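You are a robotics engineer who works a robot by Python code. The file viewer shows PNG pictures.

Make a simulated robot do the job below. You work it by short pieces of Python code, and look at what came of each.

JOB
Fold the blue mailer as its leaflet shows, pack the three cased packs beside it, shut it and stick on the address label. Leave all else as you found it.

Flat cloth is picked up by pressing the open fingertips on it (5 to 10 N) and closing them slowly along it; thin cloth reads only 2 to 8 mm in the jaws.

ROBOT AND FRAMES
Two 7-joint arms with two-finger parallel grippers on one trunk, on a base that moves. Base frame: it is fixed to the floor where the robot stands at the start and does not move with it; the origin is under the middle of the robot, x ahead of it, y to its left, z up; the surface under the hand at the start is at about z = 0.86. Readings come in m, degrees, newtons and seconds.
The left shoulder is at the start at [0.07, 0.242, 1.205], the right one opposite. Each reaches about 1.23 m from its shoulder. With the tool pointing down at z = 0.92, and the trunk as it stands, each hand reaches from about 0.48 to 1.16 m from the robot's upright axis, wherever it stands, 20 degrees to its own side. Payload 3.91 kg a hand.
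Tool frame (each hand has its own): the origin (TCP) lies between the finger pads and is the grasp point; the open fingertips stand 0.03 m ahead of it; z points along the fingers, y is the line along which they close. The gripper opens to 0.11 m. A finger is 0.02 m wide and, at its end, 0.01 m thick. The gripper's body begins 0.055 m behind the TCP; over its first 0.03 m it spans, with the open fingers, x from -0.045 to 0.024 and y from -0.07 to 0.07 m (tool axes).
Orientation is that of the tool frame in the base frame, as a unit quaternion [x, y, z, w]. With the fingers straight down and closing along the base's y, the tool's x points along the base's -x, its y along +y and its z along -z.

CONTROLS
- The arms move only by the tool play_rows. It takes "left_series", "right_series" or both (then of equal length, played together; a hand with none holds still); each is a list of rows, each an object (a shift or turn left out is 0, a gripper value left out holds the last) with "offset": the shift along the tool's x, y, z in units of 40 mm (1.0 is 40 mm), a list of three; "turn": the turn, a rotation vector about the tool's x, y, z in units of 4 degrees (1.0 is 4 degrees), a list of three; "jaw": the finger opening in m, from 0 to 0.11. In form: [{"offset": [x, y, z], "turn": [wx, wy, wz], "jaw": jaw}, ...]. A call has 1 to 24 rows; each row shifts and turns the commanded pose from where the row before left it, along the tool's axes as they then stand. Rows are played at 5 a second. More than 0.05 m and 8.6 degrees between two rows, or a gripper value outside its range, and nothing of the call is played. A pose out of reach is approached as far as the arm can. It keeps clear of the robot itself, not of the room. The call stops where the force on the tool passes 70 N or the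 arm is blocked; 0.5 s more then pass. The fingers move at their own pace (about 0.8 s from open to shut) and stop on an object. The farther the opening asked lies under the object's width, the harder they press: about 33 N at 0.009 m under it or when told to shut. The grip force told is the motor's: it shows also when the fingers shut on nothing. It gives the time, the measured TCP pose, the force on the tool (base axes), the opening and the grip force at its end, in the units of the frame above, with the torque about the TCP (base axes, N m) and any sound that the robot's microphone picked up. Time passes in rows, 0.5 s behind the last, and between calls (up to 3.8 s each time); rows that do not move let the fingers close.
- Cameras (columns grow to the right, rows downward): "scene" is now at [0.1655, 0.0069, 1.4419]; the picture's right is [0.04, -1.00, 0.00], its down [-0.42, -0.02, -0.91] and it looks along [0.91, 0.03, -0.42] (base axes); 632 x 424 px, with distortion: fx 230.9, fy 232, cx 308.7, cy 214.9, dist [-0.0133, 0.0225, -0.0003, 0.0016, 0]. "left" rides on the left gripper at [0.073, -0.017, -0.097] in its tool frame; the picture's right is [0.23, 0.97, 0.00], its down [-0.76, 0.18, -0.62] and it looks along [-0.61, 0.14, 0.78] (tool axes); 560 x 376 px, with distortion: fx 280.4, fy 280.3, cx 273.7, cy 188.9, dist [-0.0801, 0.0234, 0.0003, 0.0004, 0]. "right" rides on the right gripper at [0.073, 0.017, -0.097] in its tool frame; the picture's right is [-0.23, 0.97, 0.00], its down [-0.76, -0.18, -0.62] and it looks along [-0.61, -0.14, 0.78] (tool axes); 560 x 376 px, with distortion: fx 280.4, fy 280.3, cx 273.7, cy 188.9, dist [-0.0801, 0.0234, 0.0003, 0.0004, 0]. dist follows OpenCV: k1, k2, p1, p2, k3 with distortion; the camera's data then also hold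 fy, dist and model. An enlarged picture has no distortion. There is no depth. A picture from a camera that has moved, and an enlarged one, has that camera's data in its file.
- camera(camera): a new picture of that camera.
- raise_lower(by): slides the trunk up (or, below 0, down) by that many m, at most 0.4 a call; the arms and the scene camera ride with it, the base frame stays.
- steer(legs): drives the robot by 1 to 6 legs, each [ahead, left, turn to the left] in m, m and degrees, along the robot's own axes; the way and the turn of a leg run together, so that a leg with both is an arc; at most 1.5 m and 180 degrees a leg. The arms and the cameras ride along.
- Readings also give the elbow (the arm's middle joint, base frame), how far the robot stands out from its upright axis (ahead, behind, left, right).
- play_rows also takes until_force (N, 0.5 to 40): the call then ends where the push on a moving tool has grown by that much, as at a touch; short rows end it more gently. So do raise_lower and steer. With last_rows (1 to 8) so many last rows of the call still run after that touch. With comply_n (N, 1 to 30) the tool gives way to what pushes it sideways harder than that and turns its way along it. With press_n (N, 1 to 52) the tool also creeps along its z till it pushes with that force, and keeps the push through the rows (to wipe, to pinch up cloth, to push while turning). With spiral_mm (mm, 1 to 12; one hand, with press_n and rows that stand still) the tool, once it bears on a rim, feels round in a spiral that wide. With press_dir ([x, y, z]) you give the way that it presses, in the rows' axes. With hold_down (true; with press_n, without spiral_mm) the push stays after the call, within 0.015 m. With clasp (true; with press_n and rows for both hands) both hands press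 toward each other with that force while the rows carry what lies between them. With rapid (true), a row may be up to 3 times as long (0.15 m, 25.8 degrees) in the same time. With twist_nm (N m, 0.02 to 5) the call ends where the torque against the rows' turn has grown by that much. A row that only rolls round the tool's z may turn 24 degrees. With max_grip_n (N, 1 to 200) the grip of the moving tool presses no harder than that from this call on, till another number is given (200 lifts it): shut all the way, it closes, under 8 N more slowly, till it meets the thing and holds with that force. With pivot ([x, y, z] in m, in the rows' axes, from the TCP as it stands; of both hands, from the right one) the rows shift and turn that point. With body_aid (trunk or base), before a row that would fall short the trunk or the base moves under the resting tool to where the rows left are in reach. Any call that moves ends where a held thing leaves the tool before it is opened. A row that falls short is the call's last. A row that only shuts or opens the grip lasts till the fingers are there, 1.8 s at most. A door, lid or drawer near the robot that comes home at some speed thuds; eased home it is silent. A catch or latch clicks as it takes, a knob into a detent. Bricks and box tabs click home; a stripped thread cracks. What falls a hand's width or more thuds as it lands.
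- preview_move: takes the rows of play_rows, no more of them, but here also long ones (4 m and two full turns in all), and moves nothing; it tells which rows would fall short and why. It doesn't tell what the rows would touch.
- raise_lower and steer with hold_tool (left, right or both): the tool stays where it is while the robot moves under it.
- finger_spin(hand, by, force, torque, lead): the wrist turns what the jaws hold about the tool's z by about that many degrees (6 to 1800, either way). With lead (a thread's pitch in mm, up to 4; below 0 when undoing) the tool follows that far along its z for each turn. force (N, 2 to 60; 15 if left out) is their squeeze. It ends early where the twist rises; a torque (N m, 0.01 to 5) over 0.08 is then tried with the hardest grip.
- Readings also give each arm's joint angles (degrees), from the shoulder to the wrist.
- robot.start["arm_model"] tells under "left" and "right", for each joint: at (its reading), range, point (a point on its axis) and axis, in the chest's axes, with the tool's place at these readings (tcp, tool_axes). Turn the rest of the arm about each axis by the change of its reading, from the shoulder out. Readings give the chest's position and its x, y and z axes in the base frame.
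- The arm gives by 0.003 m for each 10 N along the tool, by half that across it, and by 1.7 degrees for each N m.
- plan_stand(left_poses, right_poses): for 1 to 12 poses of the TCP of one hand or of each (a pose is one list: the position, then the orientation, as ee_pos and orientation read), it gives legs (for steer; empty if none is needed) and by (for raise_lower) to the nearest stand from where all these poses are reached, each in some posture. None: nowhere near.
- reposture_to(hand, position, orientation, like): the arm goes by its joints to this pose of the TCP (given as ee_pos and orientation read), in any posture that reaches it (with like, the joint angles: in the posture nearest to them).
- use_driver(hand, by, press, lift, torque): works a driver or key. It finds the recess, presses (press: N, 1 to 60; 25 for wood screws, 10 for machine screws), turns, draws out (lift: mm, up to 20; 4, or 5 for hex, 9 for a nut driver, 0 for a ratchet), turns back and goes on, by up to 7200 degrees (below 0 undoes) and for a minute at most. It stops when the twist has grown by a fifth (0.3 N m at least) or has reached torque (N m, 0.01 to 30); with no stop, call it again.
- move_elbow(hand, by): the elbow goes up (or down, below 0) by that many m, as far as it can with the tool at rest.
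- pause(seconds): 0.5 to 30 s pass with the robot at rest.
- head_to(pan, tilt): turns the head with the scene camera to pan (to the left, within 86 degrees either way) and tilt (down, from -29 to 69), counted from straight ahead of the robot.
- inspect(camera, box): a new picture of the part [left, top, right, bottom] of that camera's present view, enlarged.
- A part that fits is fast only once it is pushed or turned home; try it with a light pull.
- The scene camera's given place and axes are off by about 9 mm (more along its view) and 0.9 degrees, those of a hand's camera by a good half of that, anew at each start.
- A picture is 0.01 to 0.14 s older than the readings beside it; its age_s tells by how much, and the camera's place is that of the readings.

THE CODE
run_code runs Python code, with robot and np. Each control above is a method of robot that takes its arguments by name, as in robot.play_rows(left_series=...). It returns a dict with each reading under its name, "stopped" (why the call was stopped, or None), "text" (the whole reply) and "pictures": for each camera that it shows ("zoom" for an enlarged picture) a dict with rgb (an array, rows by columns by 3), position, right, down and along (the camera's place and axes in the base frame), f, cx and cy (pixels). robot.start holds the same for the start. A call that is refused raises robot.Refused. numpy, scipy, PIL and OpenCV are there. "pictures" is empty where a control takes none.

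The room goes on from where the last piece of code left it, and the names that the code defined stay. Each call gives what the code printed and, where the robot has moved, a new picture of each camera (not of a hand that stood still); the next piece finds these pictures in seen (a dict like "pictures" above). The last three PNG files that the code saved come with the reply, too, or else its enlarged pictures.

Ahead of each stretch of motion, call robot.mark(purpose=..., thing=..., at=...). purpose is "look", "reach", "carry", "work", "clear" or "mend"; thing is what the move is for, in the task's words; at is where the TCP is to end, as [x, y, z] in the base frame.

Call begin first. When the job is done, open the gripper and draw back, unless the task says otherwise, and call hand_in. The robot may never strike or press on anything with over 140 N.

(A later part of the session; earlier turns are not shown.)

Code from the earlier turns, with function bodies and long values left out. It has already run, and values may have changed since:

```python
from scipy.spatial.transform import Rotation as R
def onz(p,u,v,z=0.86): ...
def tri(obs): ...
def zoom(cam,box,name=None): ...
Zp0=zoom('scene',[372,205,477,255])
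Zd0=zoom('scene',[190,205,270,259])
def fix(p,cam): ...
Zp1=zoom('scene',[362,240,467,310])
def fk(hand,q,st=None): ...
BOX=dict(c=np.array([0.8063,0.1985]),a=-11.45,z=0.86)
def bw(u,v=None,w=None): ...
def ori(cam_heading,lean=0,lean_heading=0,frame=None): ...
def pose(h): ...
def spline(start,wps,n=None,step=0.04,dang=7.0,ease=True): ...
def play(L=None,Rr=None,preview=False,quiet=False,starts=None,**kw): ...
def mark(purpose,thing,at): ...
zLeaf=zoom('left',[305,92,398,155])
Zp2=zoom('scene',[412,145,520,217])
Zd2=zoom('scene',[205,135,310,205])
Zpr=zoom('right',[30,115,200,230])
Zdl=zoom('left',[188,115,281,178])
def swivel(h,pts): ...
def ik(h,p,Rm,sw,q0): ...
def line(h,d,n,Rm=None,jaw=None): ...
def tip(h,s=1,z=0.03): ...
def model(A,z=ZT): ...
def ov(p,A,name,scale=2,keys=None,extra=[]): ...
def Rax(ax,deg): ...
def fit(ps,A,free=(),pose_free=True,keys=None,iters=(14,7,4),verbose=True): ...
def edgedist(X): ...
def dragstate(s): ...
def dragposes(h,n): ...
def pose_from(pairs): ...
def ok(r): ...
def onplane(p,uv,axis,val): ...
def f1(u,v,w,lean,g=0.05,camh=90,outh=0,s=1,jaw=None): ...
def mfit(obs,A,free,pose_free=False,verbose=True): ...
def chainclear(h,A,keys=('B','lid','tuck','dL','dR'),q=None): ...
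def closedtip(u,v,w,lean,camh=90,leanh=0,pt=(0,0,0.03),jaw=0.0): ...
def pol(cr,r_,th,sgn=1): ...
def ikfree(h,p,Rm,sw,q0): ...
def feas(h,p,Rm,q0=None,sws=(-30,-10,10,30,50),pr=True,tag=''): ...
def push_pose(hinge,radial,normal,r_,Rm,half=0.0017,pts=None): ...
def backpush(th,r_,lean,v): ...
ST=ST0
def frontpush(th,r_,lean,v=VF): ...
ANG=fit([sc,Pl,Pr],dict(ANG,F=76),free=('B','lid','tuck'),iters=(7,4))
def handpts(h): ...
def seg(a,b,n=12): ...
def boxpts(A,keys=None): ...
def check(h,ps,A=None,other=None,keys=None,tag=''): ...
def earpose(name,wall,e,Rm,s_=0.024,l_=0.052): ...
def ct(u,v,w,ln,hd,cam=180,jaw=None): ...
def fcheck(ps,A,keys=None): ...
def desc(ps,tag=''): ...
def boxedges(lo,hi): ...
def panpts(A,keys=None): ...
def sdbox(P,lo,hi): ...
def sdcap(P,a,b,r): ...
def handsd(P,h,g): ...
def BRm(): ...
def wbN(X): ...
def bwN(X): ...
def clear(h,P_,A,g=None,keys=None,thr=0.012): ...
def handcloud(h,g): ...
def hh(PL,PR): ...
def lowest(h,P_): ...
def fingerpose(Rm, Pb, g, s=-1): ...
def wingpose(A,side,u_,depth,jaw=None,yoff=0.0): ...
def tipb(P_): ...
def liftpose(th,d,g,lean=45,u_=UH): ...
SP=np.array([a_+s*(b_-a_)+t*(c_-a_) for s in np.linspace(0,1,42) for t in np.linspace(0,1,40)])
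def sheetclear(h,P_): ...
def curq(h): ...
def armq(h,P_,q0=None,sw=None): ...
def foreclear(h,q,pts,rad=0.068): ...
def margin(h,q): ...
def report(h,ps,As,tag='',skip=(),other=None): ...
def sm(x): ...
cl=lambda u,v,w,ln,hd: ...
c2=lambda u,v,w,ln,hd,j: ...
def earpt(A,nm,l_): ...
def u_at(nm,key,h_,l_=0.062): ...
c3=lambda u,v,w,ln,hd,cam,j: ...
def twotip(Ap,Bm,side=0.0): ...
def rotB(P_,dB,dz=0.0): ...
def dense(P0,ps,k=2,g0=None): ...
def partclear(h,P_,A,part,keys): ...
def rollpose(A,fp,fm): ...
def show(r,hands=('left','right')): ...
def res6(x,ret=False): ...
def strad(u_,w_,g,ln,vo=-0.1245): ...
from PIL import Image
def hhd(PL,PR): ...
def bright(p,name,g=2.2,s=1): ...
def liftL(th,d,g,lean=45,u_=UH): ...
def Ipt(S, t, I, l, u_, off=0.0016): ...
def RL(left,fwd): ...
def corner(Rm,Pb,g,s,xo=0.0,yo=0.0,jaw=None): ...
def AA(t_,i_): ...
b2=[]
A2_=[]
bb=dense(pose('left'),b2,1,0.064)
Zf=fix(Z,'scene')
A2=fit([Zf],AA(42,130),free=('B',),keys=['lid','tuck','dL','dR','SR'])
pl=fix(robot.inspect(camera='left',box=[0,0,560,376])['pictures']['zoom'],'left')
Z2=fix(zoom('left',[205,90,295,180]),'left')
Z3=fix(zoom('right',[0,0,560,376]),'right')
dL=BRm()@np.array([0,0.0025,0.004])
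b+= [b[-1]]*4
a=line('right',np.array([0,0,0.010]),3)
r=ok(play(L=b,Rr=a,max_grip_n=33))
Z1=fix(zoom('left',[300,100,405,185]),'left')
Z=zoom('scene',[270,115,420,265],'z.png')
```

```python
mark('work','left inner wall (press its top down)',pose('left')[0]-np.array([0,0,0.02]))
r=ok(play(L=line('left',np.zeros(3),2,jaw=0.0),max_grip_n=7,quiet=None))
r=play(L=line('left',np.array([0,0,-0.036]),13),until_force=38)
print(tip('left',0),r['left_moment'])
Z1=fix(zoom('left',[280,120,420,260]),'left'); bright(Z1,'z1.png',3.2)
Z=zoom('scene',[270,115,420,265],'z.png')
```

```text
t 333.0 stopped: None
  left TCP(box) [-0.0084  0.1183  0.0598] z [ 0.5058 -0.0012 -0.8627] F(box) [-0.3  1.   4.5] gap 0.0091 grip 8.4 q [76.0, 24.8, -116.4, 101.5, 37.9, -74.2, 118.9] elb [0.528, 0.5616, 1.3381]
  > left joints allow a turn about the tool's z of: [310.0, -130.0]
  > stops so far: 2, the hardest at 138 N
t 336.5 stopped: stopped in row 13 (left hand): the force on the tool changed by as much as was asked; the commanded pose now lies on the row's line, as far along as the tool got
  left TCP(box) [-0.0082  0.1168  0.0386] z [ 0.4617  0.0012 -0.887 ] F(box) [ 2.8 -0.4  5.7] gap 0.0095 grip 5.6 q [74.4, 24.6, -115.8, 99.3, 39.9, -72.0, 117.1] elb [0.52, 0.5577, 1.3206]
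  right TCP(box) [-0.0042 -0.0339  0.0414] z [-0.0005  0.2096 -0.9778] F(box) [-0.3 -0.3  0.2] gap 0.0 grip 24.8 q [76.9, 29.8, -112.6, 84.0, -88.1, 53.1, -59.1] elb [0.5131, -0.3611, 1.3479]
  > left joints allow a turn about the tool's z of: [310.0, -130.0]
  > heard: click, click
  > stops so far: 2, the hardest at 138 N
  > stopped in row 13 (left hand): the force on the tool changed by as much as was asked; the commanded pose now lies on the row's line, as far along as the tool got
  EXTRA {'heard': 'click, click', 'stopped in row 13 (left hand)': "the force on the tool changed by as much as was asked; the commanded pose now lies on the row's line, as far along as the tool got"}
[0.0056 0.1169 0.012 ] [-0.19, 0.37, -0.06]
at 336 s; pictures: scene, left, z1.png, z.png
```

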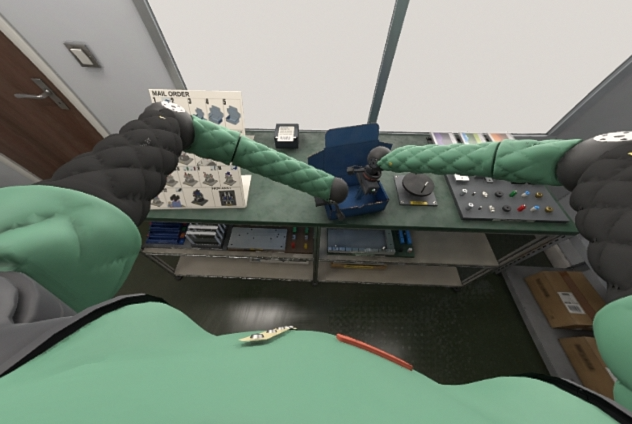

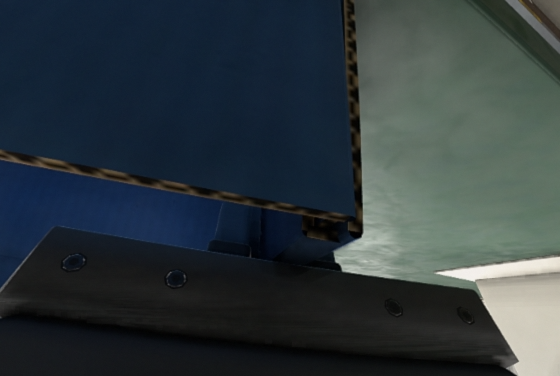

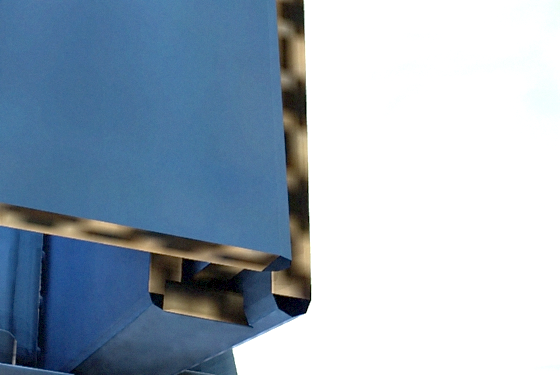

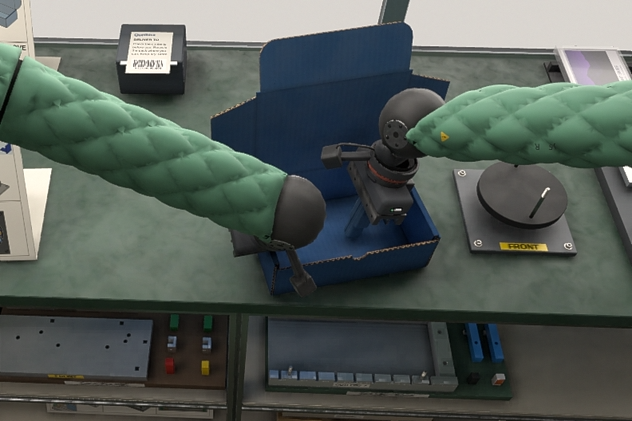

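```python
ANG.update(SL=90,tL=90,IL=90,eFL=90,eBL=90)
Z=zoom('scene',[270,115,420,265]); Zf=fix(Z,'scene')
A2=fit([Zf],ANG,free=('B',),keys=['lid','tuck','dL','dR','SR','F']); ANG.update(A2)
for nm in ('Zp0','Zp1','Zp2','Zpr','Zd0','Zd2','Zdl','zLeaf'):
    p=globals().get(nm); print(nm,None if p is None else (p['rgb'].shape,np.round(p['position'],3),round(p['f'])))
def tile(ps,name):
    ims=[Image.fromarray(p['rgb']) for p in ps]; w=max(i.width for i in ims); h=max(i.height for i in ims)
    T=Image.new('RGB',(w*2,h*((len(ims)+1)//2)))
    for k,i in enumerate(ims): T.paste(i,((k%2)*w,(k//2)*h))
    T.save(name)
tile([Zp0,Zp1,Zp2,Zpr],'t1.png'); tile([Zd0,Zd2,Zdl,zLeaf],'t2.png')
```

```text
fit n [118] med mm 0.54 {'c': array([0.7499, 0.0598]), 'a': np.float64(22.70413478190092), 'z': 0.86} {'B': 85.7}
Zp0 ((421, 632, 3), array([0.166, 0.007, 1.442]), 1396)
Zp1 ((421, 632, 3), array([0.168, 0.008, 1.711]), 1394)
Zp2 ((421, 632, 3), array([0.369, 0.038, 1.661]), 1357)
Zpr ((375, 560, 3), array([ 0.892, -0.023,  1.454]), 855)
Zd0 ((421, 632, 3), array([0.166, 0.007, 1.442]), 1804)
Zd2 ((421, 632, 3), array([0.369, 0.038, 1.661]), 1384)
Zdl ((375, 560, 3), array([0.708, 0.436, 1.533]), 1646)
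zLeaf ((375, 560, 3), array([0.708, 0.436, 1.533]), 1610)
at 336 s; pictures: t1.png, t2.png
```

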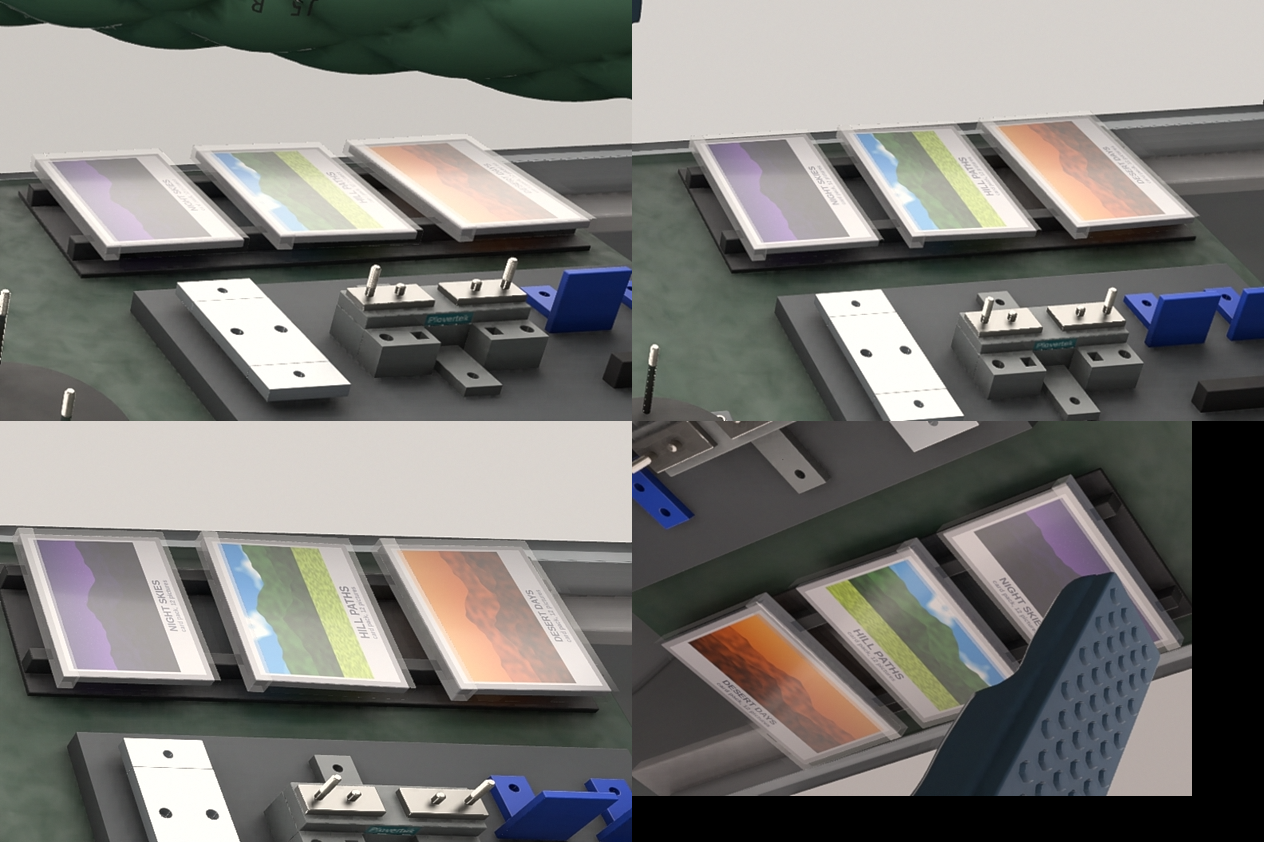

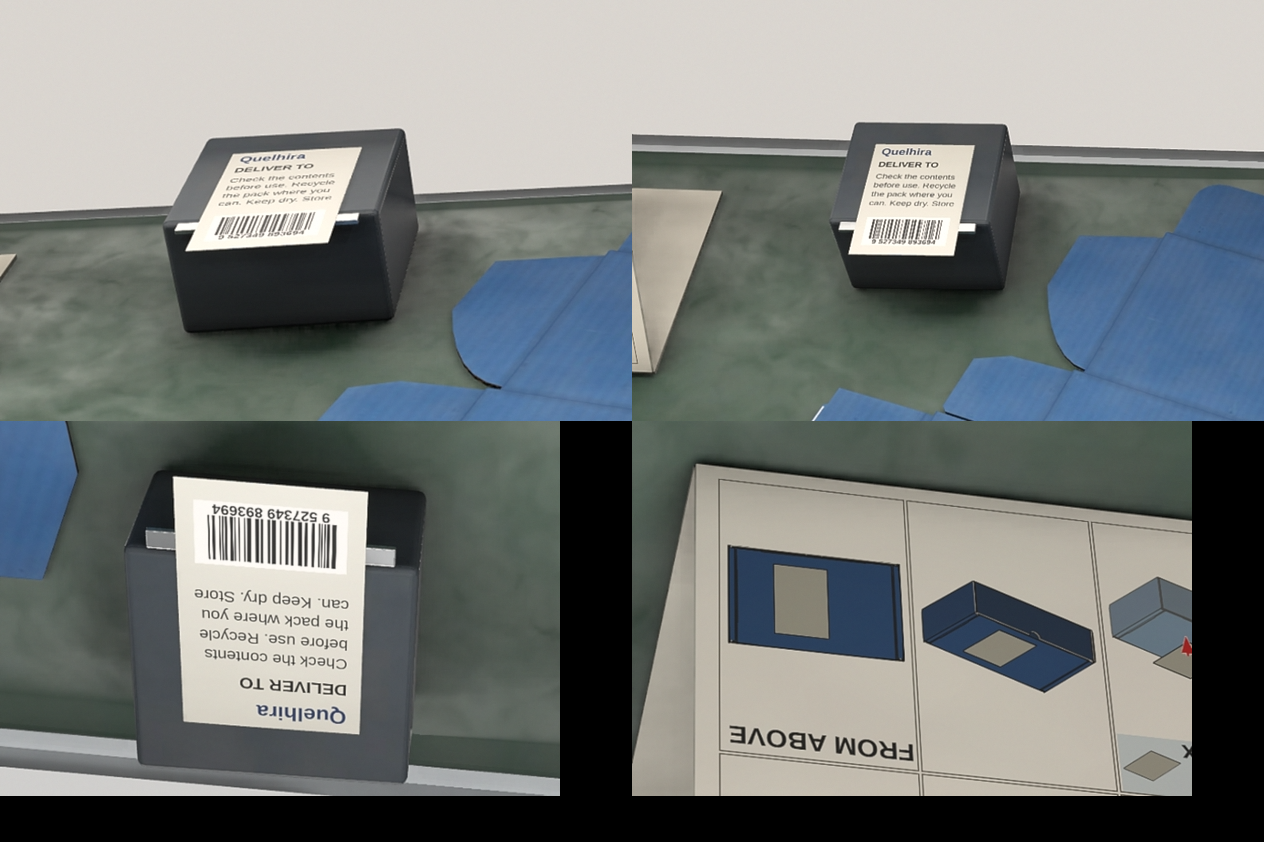

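```python
def crop(p,box,s,name,grid=20):
    from PIL import ImageDraw
    I=Image.fromarray(p['rgb']).crop(box); I=I.resize((I.width*s,I.height*s),Image.BICUBIC); d=ImageDraw.Draw(I)
    for x in range((box[0]//grid+1)*grid,box[2],grid): d.line([((x-box[0]+.5)*s,0),((x-box[0]+.5)*s,6)],fill=(255,0,0)); d.text(((x-box[0])*s-8,8),str(x),fill=(255,0,0))
    for y in range((box[1]//grid+1)*grid,box[3],grid): d.line([(0,(y-box[1]+.5)*s),(6,(y-box[1]+.5)*s)],fill=(255,0,0)); d.text((8,(y-box[1])*s-4),str(y),fill=(255,0,0))
    I.save(name)
crop(Zp2,(0,90,320,300),4,'c1.png'); crop(Zp2,(310,90,630,300),4,'c2.png'); crop(Zpr,(20,40,340,360),3,'c3.png')
```

```text
at 336 s; pictures: c1.png, c2.png, c3.png
```

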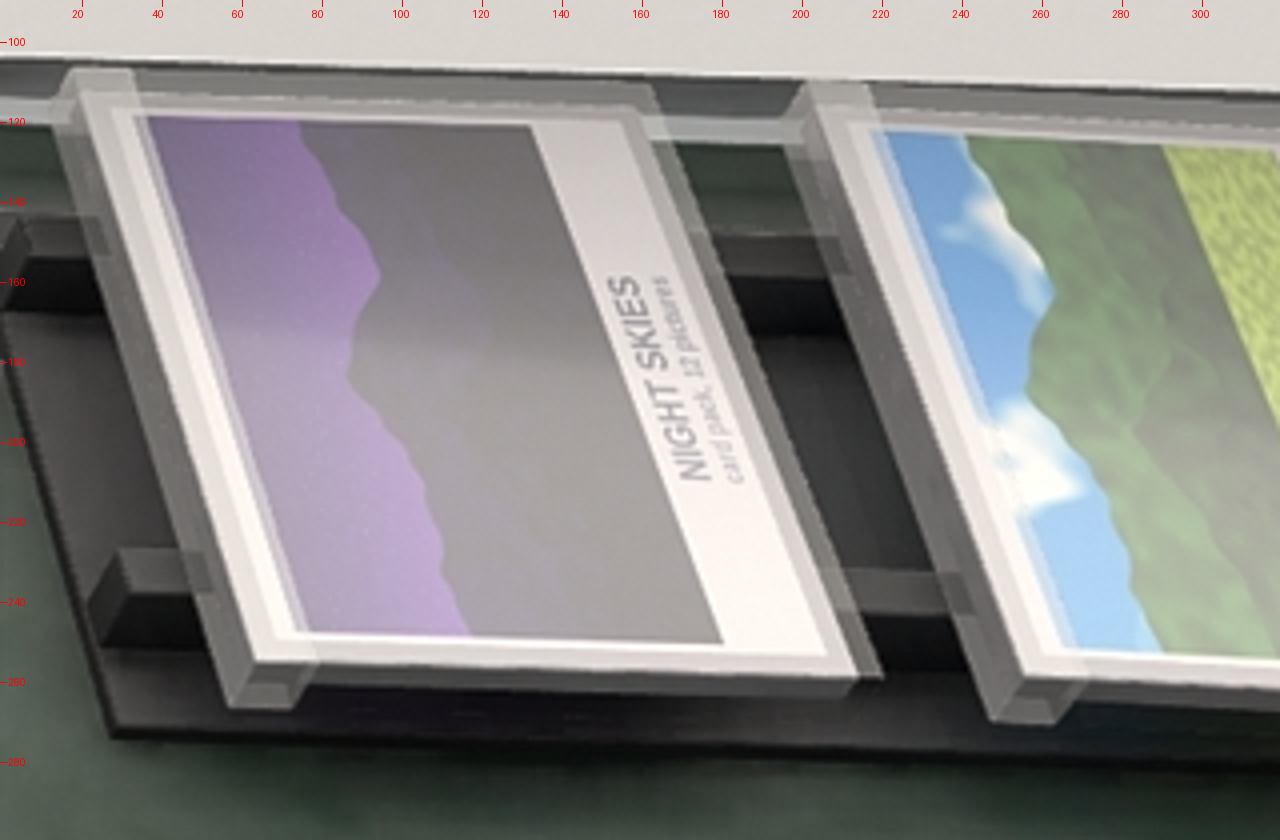

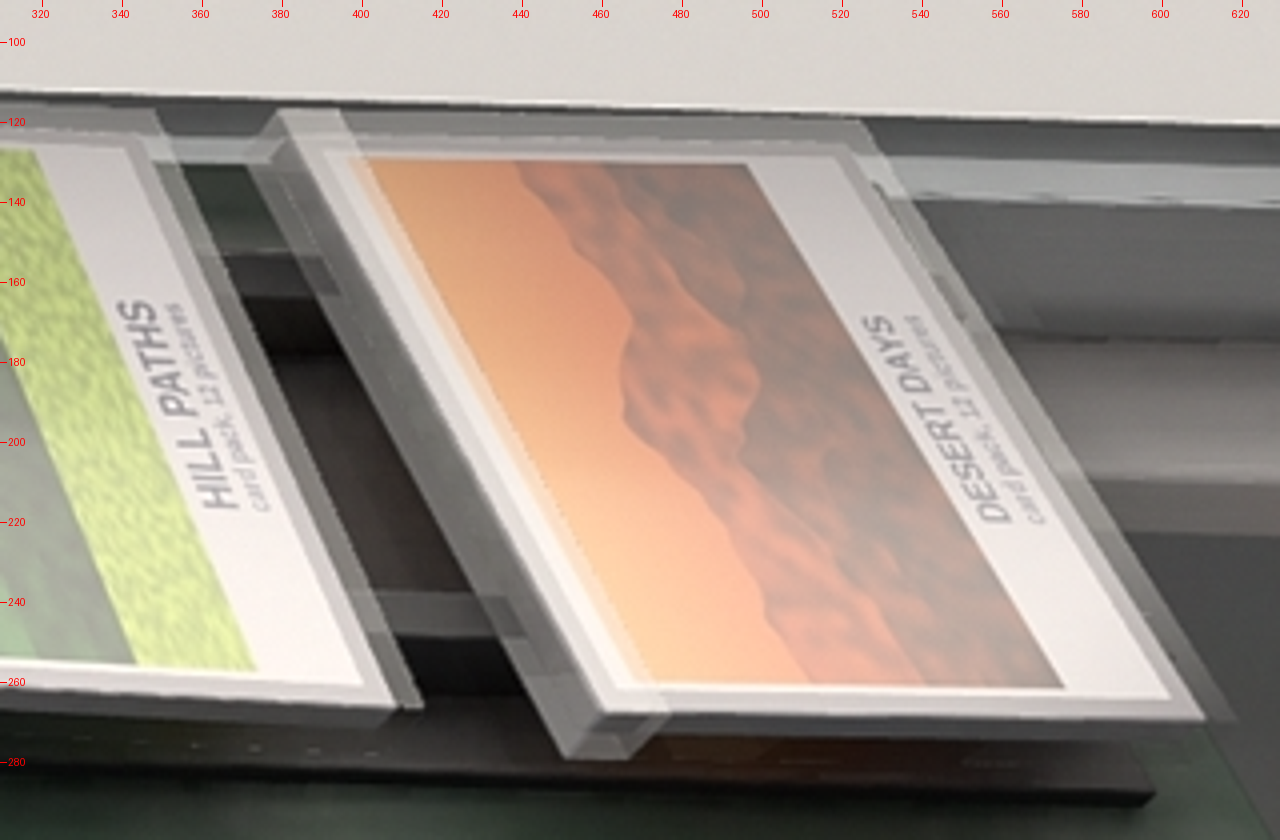

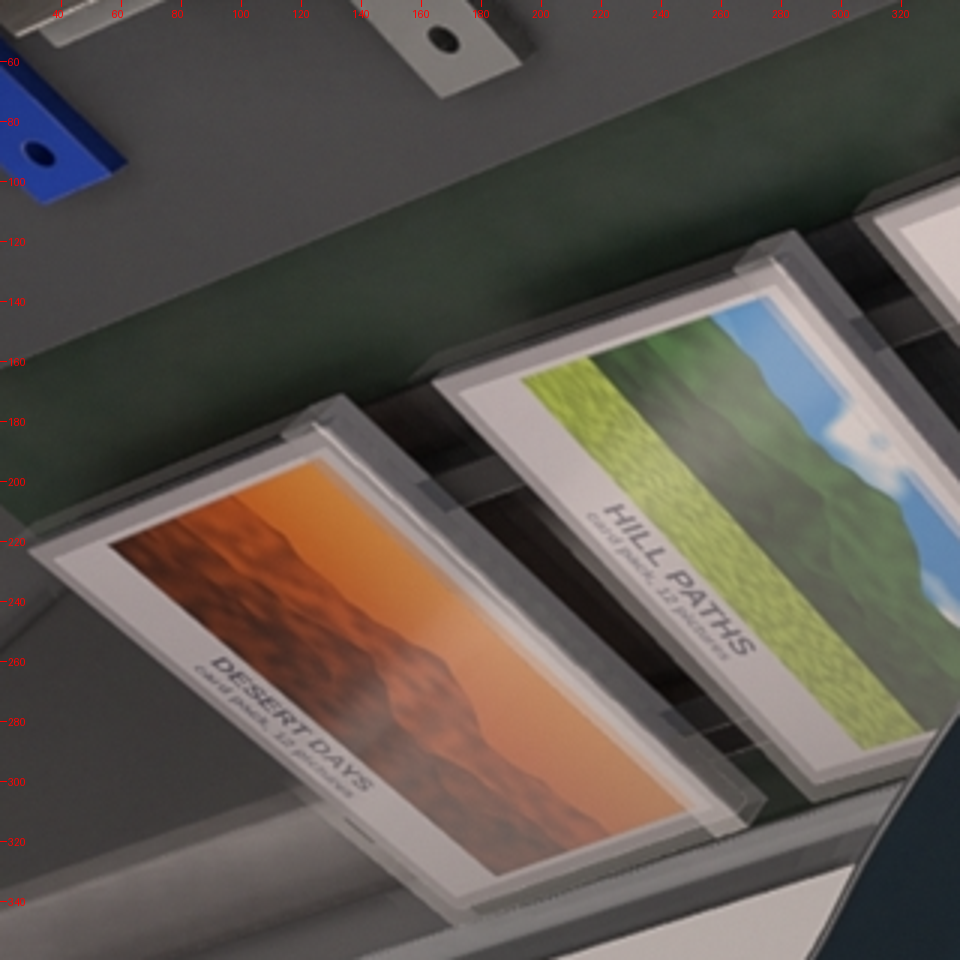

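```python
P2=fix(Zp2,'scene'); PR_=fix(Zpr,'right')
pp={'bl':((379.0,116.5),(267.8,315.5)),'br':((525,119.5),(171.2,347.8)),'fl':((460.7,267),(124.8,180.8)),'flb':((450.5,279),(133.8,171.2))}
for k,(a_,b_) in pp.items(): print(k,tri([(P2,*a_),(PR_,*b_)]))
for zt in (0.89,0.90,0.91):
    c1={k:onz(P2,*v,zt) for k,v in dict(bl=(17.5,106.7),br=(162,110.7),fl=(63.5,254.5),fr=(220.3,259)).items()}
    c3_={k:onz(P2,*v,zt) for k,v in dict(bl=(379,116.5),br=(525,119.5),fl=(460.7,267),fr=(618.7,270)).items()}
    for c_ in (c1,c3_):
        d=lambda a,b: round(float(np.linalg.norm(c_[a]-c_[b])),4)
        print(zt,{k:np.round(v[:2],3).tolist() for k,v in c_.items()},'w',d('bl','br'),d('fl','fr'),'l',d('bl','fl'),d('br','fr'))
```

```text
bl (array([ 1.297 , -0.6012,  0.8958]), array([0.0014, 0.0014]))
br (array([ 1.3141, -0.7158,  0.8948]), array([0.0007, 0.0007]))
fl (array([ 1.1423, -0.6259,  0.8941]), array([0.0012, 0.0012]))
flb (array([ 1.1419, -0.6267,  0.8808]), array([0.0011, 0.0011]))
0.89 {'bl': [1.264, -0.317], 'br': [1.279, -0.432], 'fl': [1.107, -0.338], 'fr': [1.123, -0.453]} w 0.1162 0.1159 l 0.1582 0.1579
0.89 {'bl': [1.302, -0.604], 'br': [1.319, -0.72], 'fl': [1.145, -0.628], 'fr': [1.162, -0.743]} w 0.1165 0.1159 l 0.1589 0.1583
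0.9 {'bl': [1.252, -0.313], 'br': [1.267, -0.426], 'fl': [1.097, -0.334], 'fr': [1.113, -0.447]} w 0.1148 0.1145 l 0.1561 0.1559
0.9 {'bl': [1.29, -0.596], 'br': [1.307, -0.71], 'fl': [1.135, -0.619], 'fr': [1.152, -0.733]} w 0.115 0.1144 l 0.1568 0.1563
0.91 {'bl': [1.24, -0.308], 'br': [1.255, -0.42], 'fl': [1.088, -0.329], 'fr': [1.103, -0.441]} w 0.1133 0.113 l 0.1541 0.1538
0.91 {'bl': [1.278, -0.588], 'br': [1.294, -0.7], 'fl': [1.125, -0.611], 'fr': [1.142, -0.723]} w 0.1135 0.1129 l 0.1548 0.1542
at 336 s; pictures: none, as the robot has not moved
```

```python
for h in ('left','right'): print(h,[(j['range']) for j in robot.start['arm_model'][h]['joints']] if 'joints' in robot.start['arm_model'][h] else robot.start['arm_model'][h])
print(ST['text'])
J=fk('right',curq('right'))[0]; print(np.round(J,3), pose('right')[0])
```

```text
left {'at': [-7.85, 120.09, 12.03, 126.98, 115.69, -74.46, 38.88], 'range': [[-66.0, 170.0], [-23.0, 147.0], [-147.0, 147.0], [2.0, 144.0], [-164.0, 164.0], [-115.0, 115.0], [-172.0, 172.0]], 'point': [[0.0602, 0.1533, 0.0016], [0.0602, 0.2399, 0.0017], [0.0707, 0.3801, 0.0827], [0.1319, 0.7034, 0.2736], [0.2766, 0.6303, 0.2484], [0.5327, 0.4254, 0.1608], [0.5336, 0.4256, 0.1058]], 'axis': [[0.0, -1.0, -0.0021], [0.9917, 0.0003, -0.1285], [-0.0644, -0.8642, -0.4991], [0.0979, 0.4922, -0.8649], [-0.7545, 0.6034, 0.258], [-0.6272, -0.7788, -0.0129], [-0.016, -0.0037, 0.9999]], 'slides': [False, False, False, False, False, False, False], 'tcp': [0.5357, 0.4261, -0.0292], 'tool_axes': [[-0.9999, -0.0004, -0.016], [-0.0005, 1.0, 0.0037], [0.016, 0.0037, -0.9999]]}
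right {'at': [98.34, 35.2, -92.17, 106.16, -83.09, 90.45, -109.13], 'range': [[-66.0, 170.0], [-23.0, 147.0], [-147.0, 147.0], [2.0, 144.0], [-164.0, 164.0], [-115.0, 115.0], [-172.0, 172.0]], 'point': [[0.0602, -0.1584, 0.0009], [0.0602, -0.2451, 0.0007], [0.1913, -0.3386, 0.0208], [0.5183, -0.5266, 0.0696], [0.6054, -0.3878, 0.0771], [0.7165, -0.0671, 0.0825], [0.7174, -0.0669, 0.0275]], 'axis': [[0.0, -1.0, -0.0021], [0.153, 0.0021, -0.9882], [0.8076, -0.5766, 0.1238], [-0.1313, 0.0289, 0.9909], [0.3275, 0.9447, 0.0159], [-0.9447, 0.3277, -0.0134], [0.0153, 0.0032, -0.9999]], 'slides': [False, False, False, False, False, False, False], 'tcp': [0.7194, -0.0665, -0.1075], 'tool_axes': [[-0.9999, 0.0, -0.0153], [0.0, 1.0, 0.0032], [0.0153, 0.0032, -0.9999]]}
t: 336.5
left_ee_pos: [0.6988, 0.1649, 0.8986]
left_orientation: [-0.188, 0.953, 0.047, 0.233]
left_contact_force: [2.7, 0.7, 5.7]
left_moment: [-0.19, 0.37, -0.06]
left_finger_gap: 0.0095
left_grasp_force: 5.6
left_joint angles: [74.4, 24.6, -115.8, 99.3, 39.9, -72.0, 117.1]
left_elbow: [0.52, 0.5577, 1.3206]
right_ee_pos: [0.76, 0.0271, 0.9014]
right_orientation: [0.557, 0.824, 0.058, -0.088]
right_contact_force: [-0.2, -0.4, 0.2]
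right_moment: [-0.03, -0.03, -0.01]
right_finger_gap: 0.0
right_grasp_force: 24.8
right_joint angles: [76.9, 29.8, -112.6, 84.0, -88.1, 53.1, -59.1]
right_elbow: [0.5131, -0.3611, 1.3479]
left joints allow a turn about the tool's z of: [310.0, -130.0]
trunk travel left (down, up): [-0.919, 0.021]
robot x, y, heading: [-0.028, 0.1186, 0.2]
stands out: [0.875, 0.27, 0.528, 0.579]
chest position: [-0.0131, 0.1182, 1.4724]
chest axes: [[0.9999, 0.0029, -0.0113], [-0.0029, 1.0, 0.0005], [0.0113, -0.0005, 0.9999]]
head pan, tilt: [10.1, 55.1]
heard: click, click
stops so far: 2, the hardest at 138 N
stopped in row 13 (left hand): the force on the tool changed by as much as was asked; the commanded pose now lies on the row's line, as far along as the tool got
[[ 0.048 -0.04   1.473]
 [ 0.048 -0.127  1.472]
 [ 0.185 -0.207  1.44 ]
 [ 0.519 -0.364  1.346]
 [ 0.619 -0.266  1.261]
 [ 0.769 -0.012  1.093]
 [ 0.765 -0.001  1.039]] [0.76   0.0271 0.9014]
at 336 s; pictures: none, as the robot has not moved
```

```python
def toolR(hd,pitch,xsign):
    """tool z heading hd (world deg), pitched down; tool x horizontal: xsign=+1 -> to the left of z"""
    a_=np.radians(hd); b_=np.radians(pitch); z=np.array([np.cos(a_)*np.cos(b_),np.sin(a_)*np.cos(b_),-np.sin(b_)]); x=xsign*np.array([-np.sin(a_),np.cos(a_),0])
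    return np.c_[x,np.cross(z,x),z]
def toolRup(hd,pitch):
    """camera on top, jaws horizontal"""
    a_=np.radians(hd); b_=np.radians(pitch); z=np.array([np.cos(a_)*np.cos(b_),np.sin(a_)*np.cos(b_),-np.sin(b_)]); x=np.array([np.cos(a_)*np.sin(b_),np.sin(a_)*np.sin(b_),np.cos(b_)])
    return np.c_[x,np.cross(z,x),z]
class Stand:
    def __init__(s,x,y,yaw,zc): s.v=(x,y,yaw,zc)
    def __enter__(s):
        global ST
        s.old=ST; x,y,yaw,zc=s.v; M=Rax([0,0,1],yaw); ST=dict(ST); ST['chest position']=np.array([x,y,zc])+M@np.array([0.012,0,0]); ST['chest axes']=M.T.tolist(); return s
    def __exit__(s,*a):
        global ST
        ST=s.old
def chain(h,poses,sw,q0,verbose=True):
    q=np.array(q0,float); out=[]; p0,R0=fk(h,q)[1:]
    for nm,p,Rm in poses:
        rv=R.from_matrix(R0.T@Rm).as_rotvec(); mg=999
        for a_ in (0.2,0.4,0.6,0.8,1):
            q,e,es=ik(h,p0+(p-p0)*a_,R0@R.from_rotvec(rv*a_).as_matrix(),sw,q); mg=min(mg,margin(h,q) if e<3e-3 else -99)
        out.append((nm,mg,q.copy())); p0,R0=p,Rm
        if verbose: print('  ',nm,'marg',mg,np.round(q).astype(int).tolist(),'elb',np.round(fk(h,q)[0][3],2))
    return out
PK=[dict(L=np.array([1.181,-0.326]),a=7.7),dict(L=np.array([1.200,-0.469]),a=8),dict(L=np.array([1.219,-0.613]),a=8.6)]
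def pickpose(k,xs,beta=16):
    Rm=toolR(PK[k]['a']-90,beta,xs); return (np.r_[PK[k]['L'],0.93]-0.01*Rm[:,2],Rm)
print(swivel('right',fk('right',curq('right'))[0]),swivel('left',fk('left',curq('left'))[0]))
NOW=dict(BOX); BOX.update(c=np.array([0.84,0.09]),a=8.0)
for st in [(0.22,0.0,0,1.25),(0.22,-0.05,0,1.35)]:
  with Stand(*st):
    for xs in (1,-1):
      for sw in (20,45):
        Rp=toolR(BOX['a'],72,xs)
        ps=[('place',bw(0.0,0,0.14),Rp),('low',bw(-0.01,0,0.05),Rp),('p1',*pickpose(0,xs)),('p3',*pickpose(2,xs))]
        print(st,xs,sw); chain('right',ps,sw,curq('right')+np.array([0,0,0,0,0,0,0 if xs==1 else 170]))
BOX.update(NOW)
```

```text
15.429575731966473 12.109243817612164
(0.22, 0.0, 0, 1.25) 1 20
   place marg 25 [103, 19, -112, 119, -106, 70, 6] elb [ 0.8  -0.39  1.36]
   low marg 25 [97, 17, -116, 118, -115, 67, 10] elb [ 0.82 -0.37  1.3 ]
   p1 marg 2 [85, 23, -114, 67, -141, 113, 37] elb [ 0.8  -0.42  1.19]
   p3 marg 5 [82, 36, -111, 56, -152, 93, 26] elb [ 0.74 -0.54  1.18]
(0.22, 0.0, 0, 1.25) 1 45
   place marg 5 [121, 8, -130, 119, -97, 48, 11] elb [ 0.76 -0.29  1.51]
   low marg 13 [114, 5, -134, 118, -108, 47, 20] elb [ 0.8  -0.27  1.45]
   p1 marg 7 [96, 15, -139, 67, -118, 102, 47] elb [ 0.82 -0.36  1.28]
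   p3 marg 7 [93, 30, -139, 56, -130, 85, 35] elb [ 0.77 -0.49  1.26]
(0.22, 0.0, 0, 1.25) -1 20
   place marg -99 [73, 22, -81, 119, -120, 98, 172] elb [ 0.79 -0.42  1.11]
   low marg -99 [67, 23, -85, 118, -128, 94, 172] elb [ 0.77 -0.42  1.05]
   p1 marg -99 [71, 25, -81, 65, -164, 115, 172] elb [ 0.77 -0.44  1.09]
   p3 marg -99 [71, 37, -78, 53, -164, 94, 172] elb [ 0.73 -0.54  1.11]
(0.22, 0.0, 0, 1.25) -1 45
   place marg -99 [76, 23, -85, 119, -118, 94, 172] elb [ 0.79 -0.42  1.13]
   low marg -99 [69, 23, -87, 117, -127, 92, 172] elb [ 0.77 -0.42  1.07]
   p1 marg -99 [71, 25, -82, 65, -164, 115, 172] elb [ 0.77 -0.44  1.1 ]
   p3 marg -99 [71, 37, -79, 53, -164, 94, 172] elb [ 0.73 -0.54  1.11]
(0.22, -0.05, 0, 1.35) 1 20
   place marg 28 [96, 11, -116, 112, -113, 67, 10] elb [ 0.83 -0.37  1.39]
   low marg 27 [90, 10, -120, 109, -121, 64, 14] elb [ 0.83 -0.35  1.33]
   p1 marg 5 [78, 15, -115, 57, -142, 110, 40] elb [ 0.81 -0.4   1.23]
   p3 marg 8 [75, 30, -110, 49, -153, 91, 30] elb [ 0.76 -0.53  1.22]
(0.22, -0.05, 0, 1.35) 1 45
   place marg 5 [112, 0, -133, 112, -105, 47, 19] elb [ 0.8  -0.27  1.54]
   low marg 10 [105, -3, -137, 109, -114, 46, 25] elb [ 0.82 -0.24  1.47]
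   p1 marg 7 [87, 8, -139, 57, -118, 101, 48] elb [ 0.83 -0.35  1.3 ]
   p3 marg 8 [84, 24, -137, 49, -130, 85, 38] elb [ 0.79 -0.5   1.28]
(0.22, -0.05, 0, 1.35) -1 20
   place marg -99 [66, 17, -86, 112, -129, 94, 172] elb [ 0.78 -0.42  1.14]
   low marg -99 [61, 17, -90, 109, -136, 89, 172] elb [ 0.76 -0.42  1.1 ]
   p1 marg -99 [67, 15, -84, 50, -164, 114, 172] elb [ 0.79 -0.4   1.15]
   p3 marg -99 [67, 29, -78, 43, -164, 91, 172] elb [ 0.75 -0.52  1.17]
(0.22, -0.05, 0, 1.35) -1 45
   place marg -99 [68, 17, -87, 112, -128, 92, 172] elb [ 0.78 -0.42  1.16]
   low marg -99 [63, 17, -91, 109, -135, 88, 172] elb [ 0.76 -0.42  1.11]
   p1 marg -99 [67, 15, -85, 50, -164, 114, 172] elb [ 0.79 -0.4   1.15]
   p3 marg -99 [67, 29, -79, 42, -164, 91, 172] elb [ 0.75 -0.52  1.17]
at 336 s; pictures: none, as the robot has not moved
```

```python
NOW=dict(BOX); BOX.update(c=np.array([0.84,0.09]),a=8.0)
for st in [(0.22,0.1186,0,1.25),(0.22,0.1186,0,1.33),(0.22,0.06,0,1.35),(0.22,0.06,0,1.42),(0.22,0.0,0,1.45),(0.18,0.04,0,1.3)]:
  with Stand(*st):
      for sw in (10,30):
        Rp=toolR(BOX['a'],72,1)
        ps=[('place',bw(0.0,0,0.14),Rp),('low',bw(-0.01,0,0.05),Rp),('p1',*pickpose(0,1,18)),('p2',*pickpose(1,1,18)),('p3',*pickpose(2,1,18))]
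        o=chain('right',ps,sw,curq('right'),False); print(st,sw,[(n,m,np.round(q[3:6]).astype(int).tolist()) for n,m,q in o[1:]])
BOX.update(NOW)
```

```text
(0.22, 0.1186, 0, 1.25) 10 [('low', 18, [125, -121, 74]), ('p1', 5, [69, -154, 110]), ('p2', 6, [62, -158, 98]), ('p3', 3, [48, -161, 83])]
(0.22, 0.1186, 0, 1.25) 30 [('low', 18, [125, -117, 58]), ('p1', 12, [69, -135, 103]), ('p2', 14, [62, -140, 93]), ('p3', 20, [48, -144, 80])]
(0.22, 0.1186, 0, 1.33) 10 [('low', 20, [121, -128, 71]), ('p1', 8, [63, -156, 106]), ('p2', 4, [55, -160, 94]), ('p3', 1, [39, -163, 79])]
(0.22, 0.1186, 0, 1.33) 30 [('low', 16, [121, -125, 56]), ('p1', 15, [63, -137, 100]), ('p2', 17, [55, -142, 90]), ('p3', 19, [39, -145, 76])]
(0.22, 0.06, 0, 1.35) 10 [('low', 24, [117, -128, 71]), ('p1', 7, [61, -154, 108]), ('p2', 5, [55, -159, 97]), ('p3', 2, [42, -162, 83])]
(0.22, 0.06, 0, 1.35) 30 [('low', 17, [117, -124, 56]), ('p1', 13, [61, -135, 102]), ('p2', 15, [55, -141, 93]), ('p3', 19, [42, -145, 80])]
(0.22, 0.06, 0, 1.42) 10 [('low', 28, [113, -133, 68]), ('p1', 9, [53, -155, 103]), ('p2', 4, [47, -160, 93]), ('p3', 0, [30, -164, 77])]
(0.22, 0.06, 0, 1.42) 30 [('low', 14, [113, -129, 55]), ('p1', 15, [53, -136, 98]), ('p2', 19, [47, -142, 89]), ('p3', 18, [30, -146, 74])]
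(0.22, 0.0, 0, 1.45) 10 [('low', 30, [107, -133, 67]), ('p1', 10, [47, -154, 103]), ('p2', 5, [43, -159, 94]), ('p3', 1, [30, -163, 79])]
(0.22, 0.0, 0, 1.45) 30 [('low', 14, [107, -128, 54]), ('p1', 15, [47, -134, 98]), ('p2', 18, [43, -140, 90]), ('p3', 19, [30, -145, 77])]
(0.18, 0.04, 0, 1.3) 10 [('low', 28, [114, -122, 71]), ('p1', 8, [55, -153, 107]), ('p2', 7, [50, -157, 97]), ('p3', 4, [36, -160, 82])]
(0.18, 0.04, 0, 1.3) 30 [('low', 20, [114, -116, 56]), ('p1', 14, [55, -133, 101]), ('p2', 15, [50, -139, 92]), ('p3', 22, [36, -142, 79])]
at 336 s; pictures: none, as the robot has not moved
```

```python
NOW=dict(BOX); BOXN=dict(c=np.array([0.85,0.07]),a=8.0,z=0.86); BOX.update(BOXN)
def flappose(A,side,uf,vf,pitch,camup,fold=None,jaw=None):
    s=1 if side=='L' else -1; A=dict(A)
    if fold is not None: A['d'+side]=fold
    T=model(A)[1]['d'+side]; b_=np.radians(pitch)
    z=np.array([-np.sin(b_),-s*np.cos(b_),0]); x=np.array([np.cos(b_),-s*np.sin(b_),0])*(1 if camup else -1); Rf=np.c_[x,np.cross(z,x),z]
    Rm=BRm()@T[:3,:3]@Rf; X=bw(T[:3,:3]@np.array([uf,s*vf,0.002])+T[:3,3])
    return (X-0.03*Rm[:,2],Rm,jaw)
def tuckpose(A,side,l,vf,fold,camup,jaw=None,pitch=0):
    s=1 if side=='L' else -1; T=model(dict(A,tuck=fold))[1]['tuck']; b_=np.radians(pitch)
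    z=np.array([-np.sin(b_),-s*np.cos(b_),0]); x=np.array([np.cos(b_),-s*np.sin(b_),0])*(1 if camup else -1); Rf=np.c_[x,np.cross(z,x),z]
    Rm=BRm()@T[:3,:3]@Rf; X=bw(T[:3,:3]@np.array([0.3065+l,s*vf,0.002])+T[:3,3])
    return (X-0.03*Rm[:,2],Rm,jaw)
STN=(0.225,0.04,0,1.40)
qL0=curq('left'); qR0=curq('right')
with Stand(*STN):
    for cu in (True,False):
        ps=[('mid',bw(0,0.15,0.2),ori(180+(45 if cu else -45),25,90))]+[(f'f{f_}',*flappose(ANG,'L',0.25,0.153,45,cu,f_)[:2]) for f_ in (0,35,65)]
        for sw in (10,25):
            print('left',cu,sw); o=chain('left',ps,sw,qL0); print([foreclear('left',q,SP) for _,_,q in o])
    for cu in (True,False):
        ps=[('mid',bw(0,-0.15,0.25),ori(90,30,270))]+([] if cu else [('m2',bw(0,-0.15,0.25),ori(0,50,270))])+[(f't{f_}',*tuckpose(ANG,'R',0.035,0.085,f_,cu)[:2]) for f_ in (-16,50,118)]+[(f'f{f_}',*flappose(ANG,'R',0.25,0.153,45,True,f_)[:2]) for f_ in (0,35,65)]
        print('right',cu); o=chain('right',ps,20,qR0)
BOX.update(NOW)
```

```text
left True 10
   mid marg 19 [87, 59, -108, 125, 85, -50, 117] elb [0.6  0.73 1.38]
   f0 marg 22 [81, 61, -103, 110, 119, -40, 127] elb [0.59 0.74 1.35]
   f35 marg -99 [14, 40, -20, 124, 58, -73, 172] elb [0.43 0.62 1.  ]
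   f65 marg -99 [4, 2, -4, 132, 12, -96, 172] elb [0.38 0.3  0.87]
[120, 56, 62, 211]
left True 25
   mid marg 14 [107, 53, -133, 125, 90, -36, 118] elb [0.64 0.69 1.48]
   f0 marg 15 [101, 56, -130, 110, 138, -30, 113] elb [0.62 0.71 1.44]
   f35 marg -99 [113, 52, -147, 120, 106, -5, 172] elb [0.63 0.69 1.51]
   f65 marg -99 [106, 48, -147, 131, 164, 45, 128] elb [0.67 0.67 1.48]
[153, 86, 99, 124]
left False 10
   mid marg 19 [87, 59, -108, 125, 85, -50, 27] elb [0.6  0.73 1.38]
   f0 marg 21 [81, 61, -103, 110, 119, -40, -53] elb [0.59 0.74 1.35]
   f35 marg 19 [82, 64, -107, 125, 56, -32, 30] elb [0.57 0.75 1.36]
   f65 marg 12 [84, 56, -111, 132, 28, -58, 81] elb [0.62 0.71 1.36]
[120, 56, 84, 124]
left False 25
   mid marg 14 [107, 53, -133, 125, 90, -36, 28] elb [0.64 0.69 1.48]
   f0 marg 14 [101, 56, -130, 110, 138, -30, -67] elb [0.62 0.71 1.44]
   f35 marg 13 [104, 57, -134, 125, 45, -21, 49] elb [0.61 0.72 1.46]
   f65 marg 12 [102, 49, -133, 132, 24, -52, 96] elb [0.67 0.67 1.46]
[153, 86, 107, 159]
right True
   mid marg 25 [103, 48, -122, 118, -70, 42, -43] elb [ 0.68 -0.58  1.47]
   t-16 marg 26 [87, 43, -117, 95, 21, 51, -108] elb [ 0.72 -0.55  1.36]
   t50 marg -99 [83, 47, -113, 100, 16, 48, -172] elb [ 0.69 -0.57  1.34]
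   t118 marg -99 [20, 22, -19, 101, -72, 76, -172] elb [ 0.51 -0.39  0.94]
   f0 marg -99 [93, 45, -118, 99, -41, 43, -74] elb [ 0.7  -0.56  1.41]
   f35 marg 25 [96, 50, -122, 116, -99, 21, 5] elb [ 0.67 -0.6   1.42]
   f65 marg 16 [96, 45, -123, 125, -148, 42, 77] elb [ 0.7  -0.57  1.43]
right False
   mid marg 25 [103, 48, -122, 118, -70, 42, -43] elb [ 0.68 -0.58  1.47]
   m2 marg 24 [100, 52, -123, 116, -41, 33, 17] elb [ 0.66 -0.61  1.44]
   t-16 marg 26 [87, 43, -117, 95, 21, 51, 72] elb [ 0.72 -0.55  1.36]
   t50 marg 29 [87, 45, -118, 100, 22, 49, 4] elb [ 0.7  -0.57  1.36]
   t118 marg 29 [83, 45, -118, 98, 21, 49, -66] elb [ 0.7  -0.56  1.34]
   f0 marg 29 [93, 45, -118, 99, -41, 43, -74] elb [ 0.7  -0.56  1.41]
   f35 marg 25 [96, 50, -122, 116, -99, 21, 5] elb [ 0.67 -0.6   1.42]
   f65 marg 16 [96, 45, -123, 125, -148, 42, 77] elb [ 0.7  -0.57  1.43]
at 336 s; pictures: none, as the robot has not moved
```

```python
BOXN=dict(c=np.array([0.87,0.06]),a=8.0,z=0.86)
SK=12
def pickR(k,beta): return toolR(PK[k]['a']-90,beta,1)@Rax([0,1,0],SK)
print(np.round(pickR(0,16),3))
with Stand(0.225,0.04,0,1.472):
    NOW=dict(BOX); BOX.update(BOXN); Rp=toolR(8,72,1)@Rax([0,1,0],SK)
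    for sw in (10,30):
        ps=[('place',bw(0.0,0,0.14),Rp),('low',bw(-0.01,0,0.05),Rp)]+[(f'p{k}',np.r_[PK[k]['L'],0.93]-0.01*pickR(k,16)[:,2],pickR(k,16)) for k in range(3)]
        chain('right',ps,sw,curq('right'))
    BOX.update(NOW)
pl_,Rl_=pose('left'); pr_,Rr_=pose('right')
def slideP(s):
    da=(BOXN['a']-NOW['a'])*s; c=NOW['c']+(BOXN['c']-NOW['c'])*s; M=Rax([0,0,1],da)
    return (np.r_[c,0.86]+M@(pl_-np.r_[NOW['c'],0.86])+np.array([0,0,0.002]),M@Rl_,0.0),dict(c=c,a=NOW['a']+da,z=0.86)
sm=lambda s:3*s*s-2*s**3
ss=[0,0,0,0]+[sm(i/9) for i in range(1,10)]
b=[slideP(s)[0] for s in ss]
Rm_=toolR(-25,62,1)
a=spline((pr_,Rr_),[c3(-0.008,-0.04,0.10,12,270,90,0.0),(bw(-0.05,-0.13,0.20),ori(75,20,235),0.1),(np.array([0.77,-0.25,1.12]),Rm_,0.1)],step=0.04)
print(len(a),len(b))
for i in range(max(len(a),len(b))):
    A_=a[min(i,len(a)-1)]; P_,Bx=slideP(ss[min(i,len(ss)-1)]); BOX.update(Bx); q=armq('left',P_)
    print(i,tipb(A_),clear('right',A_,ANG,thr=0.02),hh(P_,A_),'Lfore',foreclear('left',q,SP),foreclear('left',q,bwN(np.vstack(list(panpts(ANG,['lid','tuck','dL']).values())))))
BOX.update(NOW)
pv=play(L=b,Rr=a,preview=True)
```

```text
[[ 0.943  0.037  0.332]
 [ 0.329 -0.273 -0.904]
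 [ 0.057  0.961 -0.27 ]]
   place marg 31 [79, 30, -113, 113, -129, 55, -2] elb [ 0.77 -0.45  1.37]
   low marg 28 [73, 28, -116, 107, -136, 51, 0] elb [ 0.77 -0.43  1.32]
   p0 marg 0 [65, 22, -105, 56, -164, 96, 39] elb [ 0.76 -0.38  1.25]
   p1 marg -99 [66, 29, -106, 51, -164, 85, 38] elb [ 0.74 -0.43  1.27]
   p2 marg -99 [65, 30, -106, 37, -164, 70, 35] elb [ 0.73 -0.45  1.26]
   place marg 15 [94, 21, -132, 113, -129, 41, 12] elb [ 0.81 -0.38  1.49]
   low marg 13 [87, 19, -134, 107, -137, 39, 17] elb [ 0.81 -0.36  1.42]
   p0 marg 14 [73, 19, -124, 56, -147, 93, 47] elb [ 0.79 -0.35  1.31]
   p1 marg 11 [71, 26, -121, 51, -153, 83, 43] elb [ 0.77 -0.42  1.3 ]
   p2 marg 6 [68, 30, -116, 38, -158, 69, 38] elb [ 0.74 -0.44  1.28]
13 13
0 [-0.003 -0.029  0.037] {} 21 Lfore 213 116
1 [-0.006 -0.034  0.077] {} 45 Lfore 213 116
2 [-0.009 -0.044  0.11 ] {} 75 Lfore 213 116
3 [-0.021 -0.07   0.138] {} 99 Lfore 213 116
4 [-0.04  -0.102  0.161] {} 127 Lfore 212 117
5 [-0.058 -0.129  0.177] {} 148 Lfore 208 120
6 [-0.076 -0.156  0.191] {} 161 Lfore 202 122
7 [-0.093 -0.183  0.203] {} 177 Lfore 195 122
8 [-0.108 -0.211  0.214] {} 195 Lfore 187 122
9 [-0.12  -0.239  0.223] {} 214 Lfore 181 122
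10 [-0.127 -0.268  0.23 ] {} 233 Lfore 175 122
11 [-0.13  -0.29   0.233] {} 247 Lfore 172 122
12 [-0.13  -0.301  0.234] {} 253 Lfore 170 122
preview 13 every row is in reach
at 336 s; pictures: scene
```

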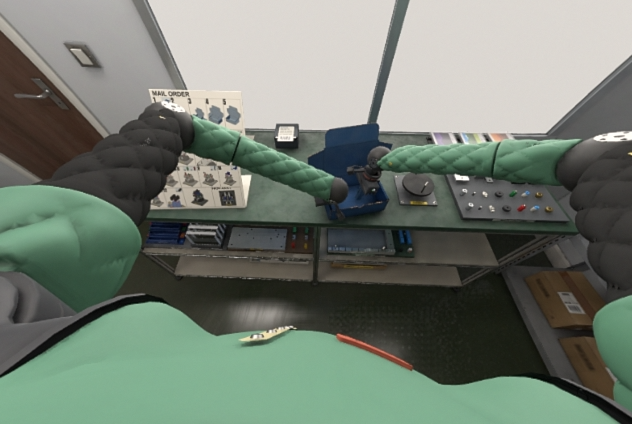

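```python
mark('carry','mailer (slide it back from the table edge)',b[-1][0])
r=ok(play(L=b,Rr=a,max_grip_n=22))
BOX.update(BOXN)
Z=zoom('scene',[270,105,420,255]); Zf=fix(Z,'scene')
A2=fit([Zf],ANG,free=('B',),keys=['lid','tuck','dL','dR','SR','F']); ANG.update(A2); ov(Zf,ANG,'o1.png')
print(tip('left',0))
```

```text
t 340.1 stopped: None
  left TCP(box) [0.1344 0.0676 0.0395] z [ 0.4572 -0.1193 -0.8813] F(box) [ 0.2 -0.6  0.5] gap 0.0093 grip 18.5 q [77.0, 21.7, -115.9, 81.8, 46.4, -54.5, 92.5] elb [0.5363, 0.5323, 1.3454]
  right TCP(box) [-0.1013 -0.2954  0.2592] z [ 0.3202 -0.344  -0.8827] F(box) [ 0.1  0.7 -0.4] gap 0.0998 grip 0.2 q [93.3, 57.1, -114.4, 108.9, -126.4, 65.4, -0.4] elb [0.3646, -0.5571, 1.4776]
  > left joints allow a turn about the tool's z of: [280.0, -150.0]
  > right joints allow a turn about the tool's z of: [180.0, -180.0]
  > stops so far: 2, the hardest at 138 N
fit n [148] med mm 0.85 {'c': array([0.8697, 0.0598]), 'a': np.float64(7.760680092227571), 'z': 0.86} {'B': 85.1}
[0.0079 0.1162 0.0131]
at 340 s; pictures: scene, right, left, o1.png
```

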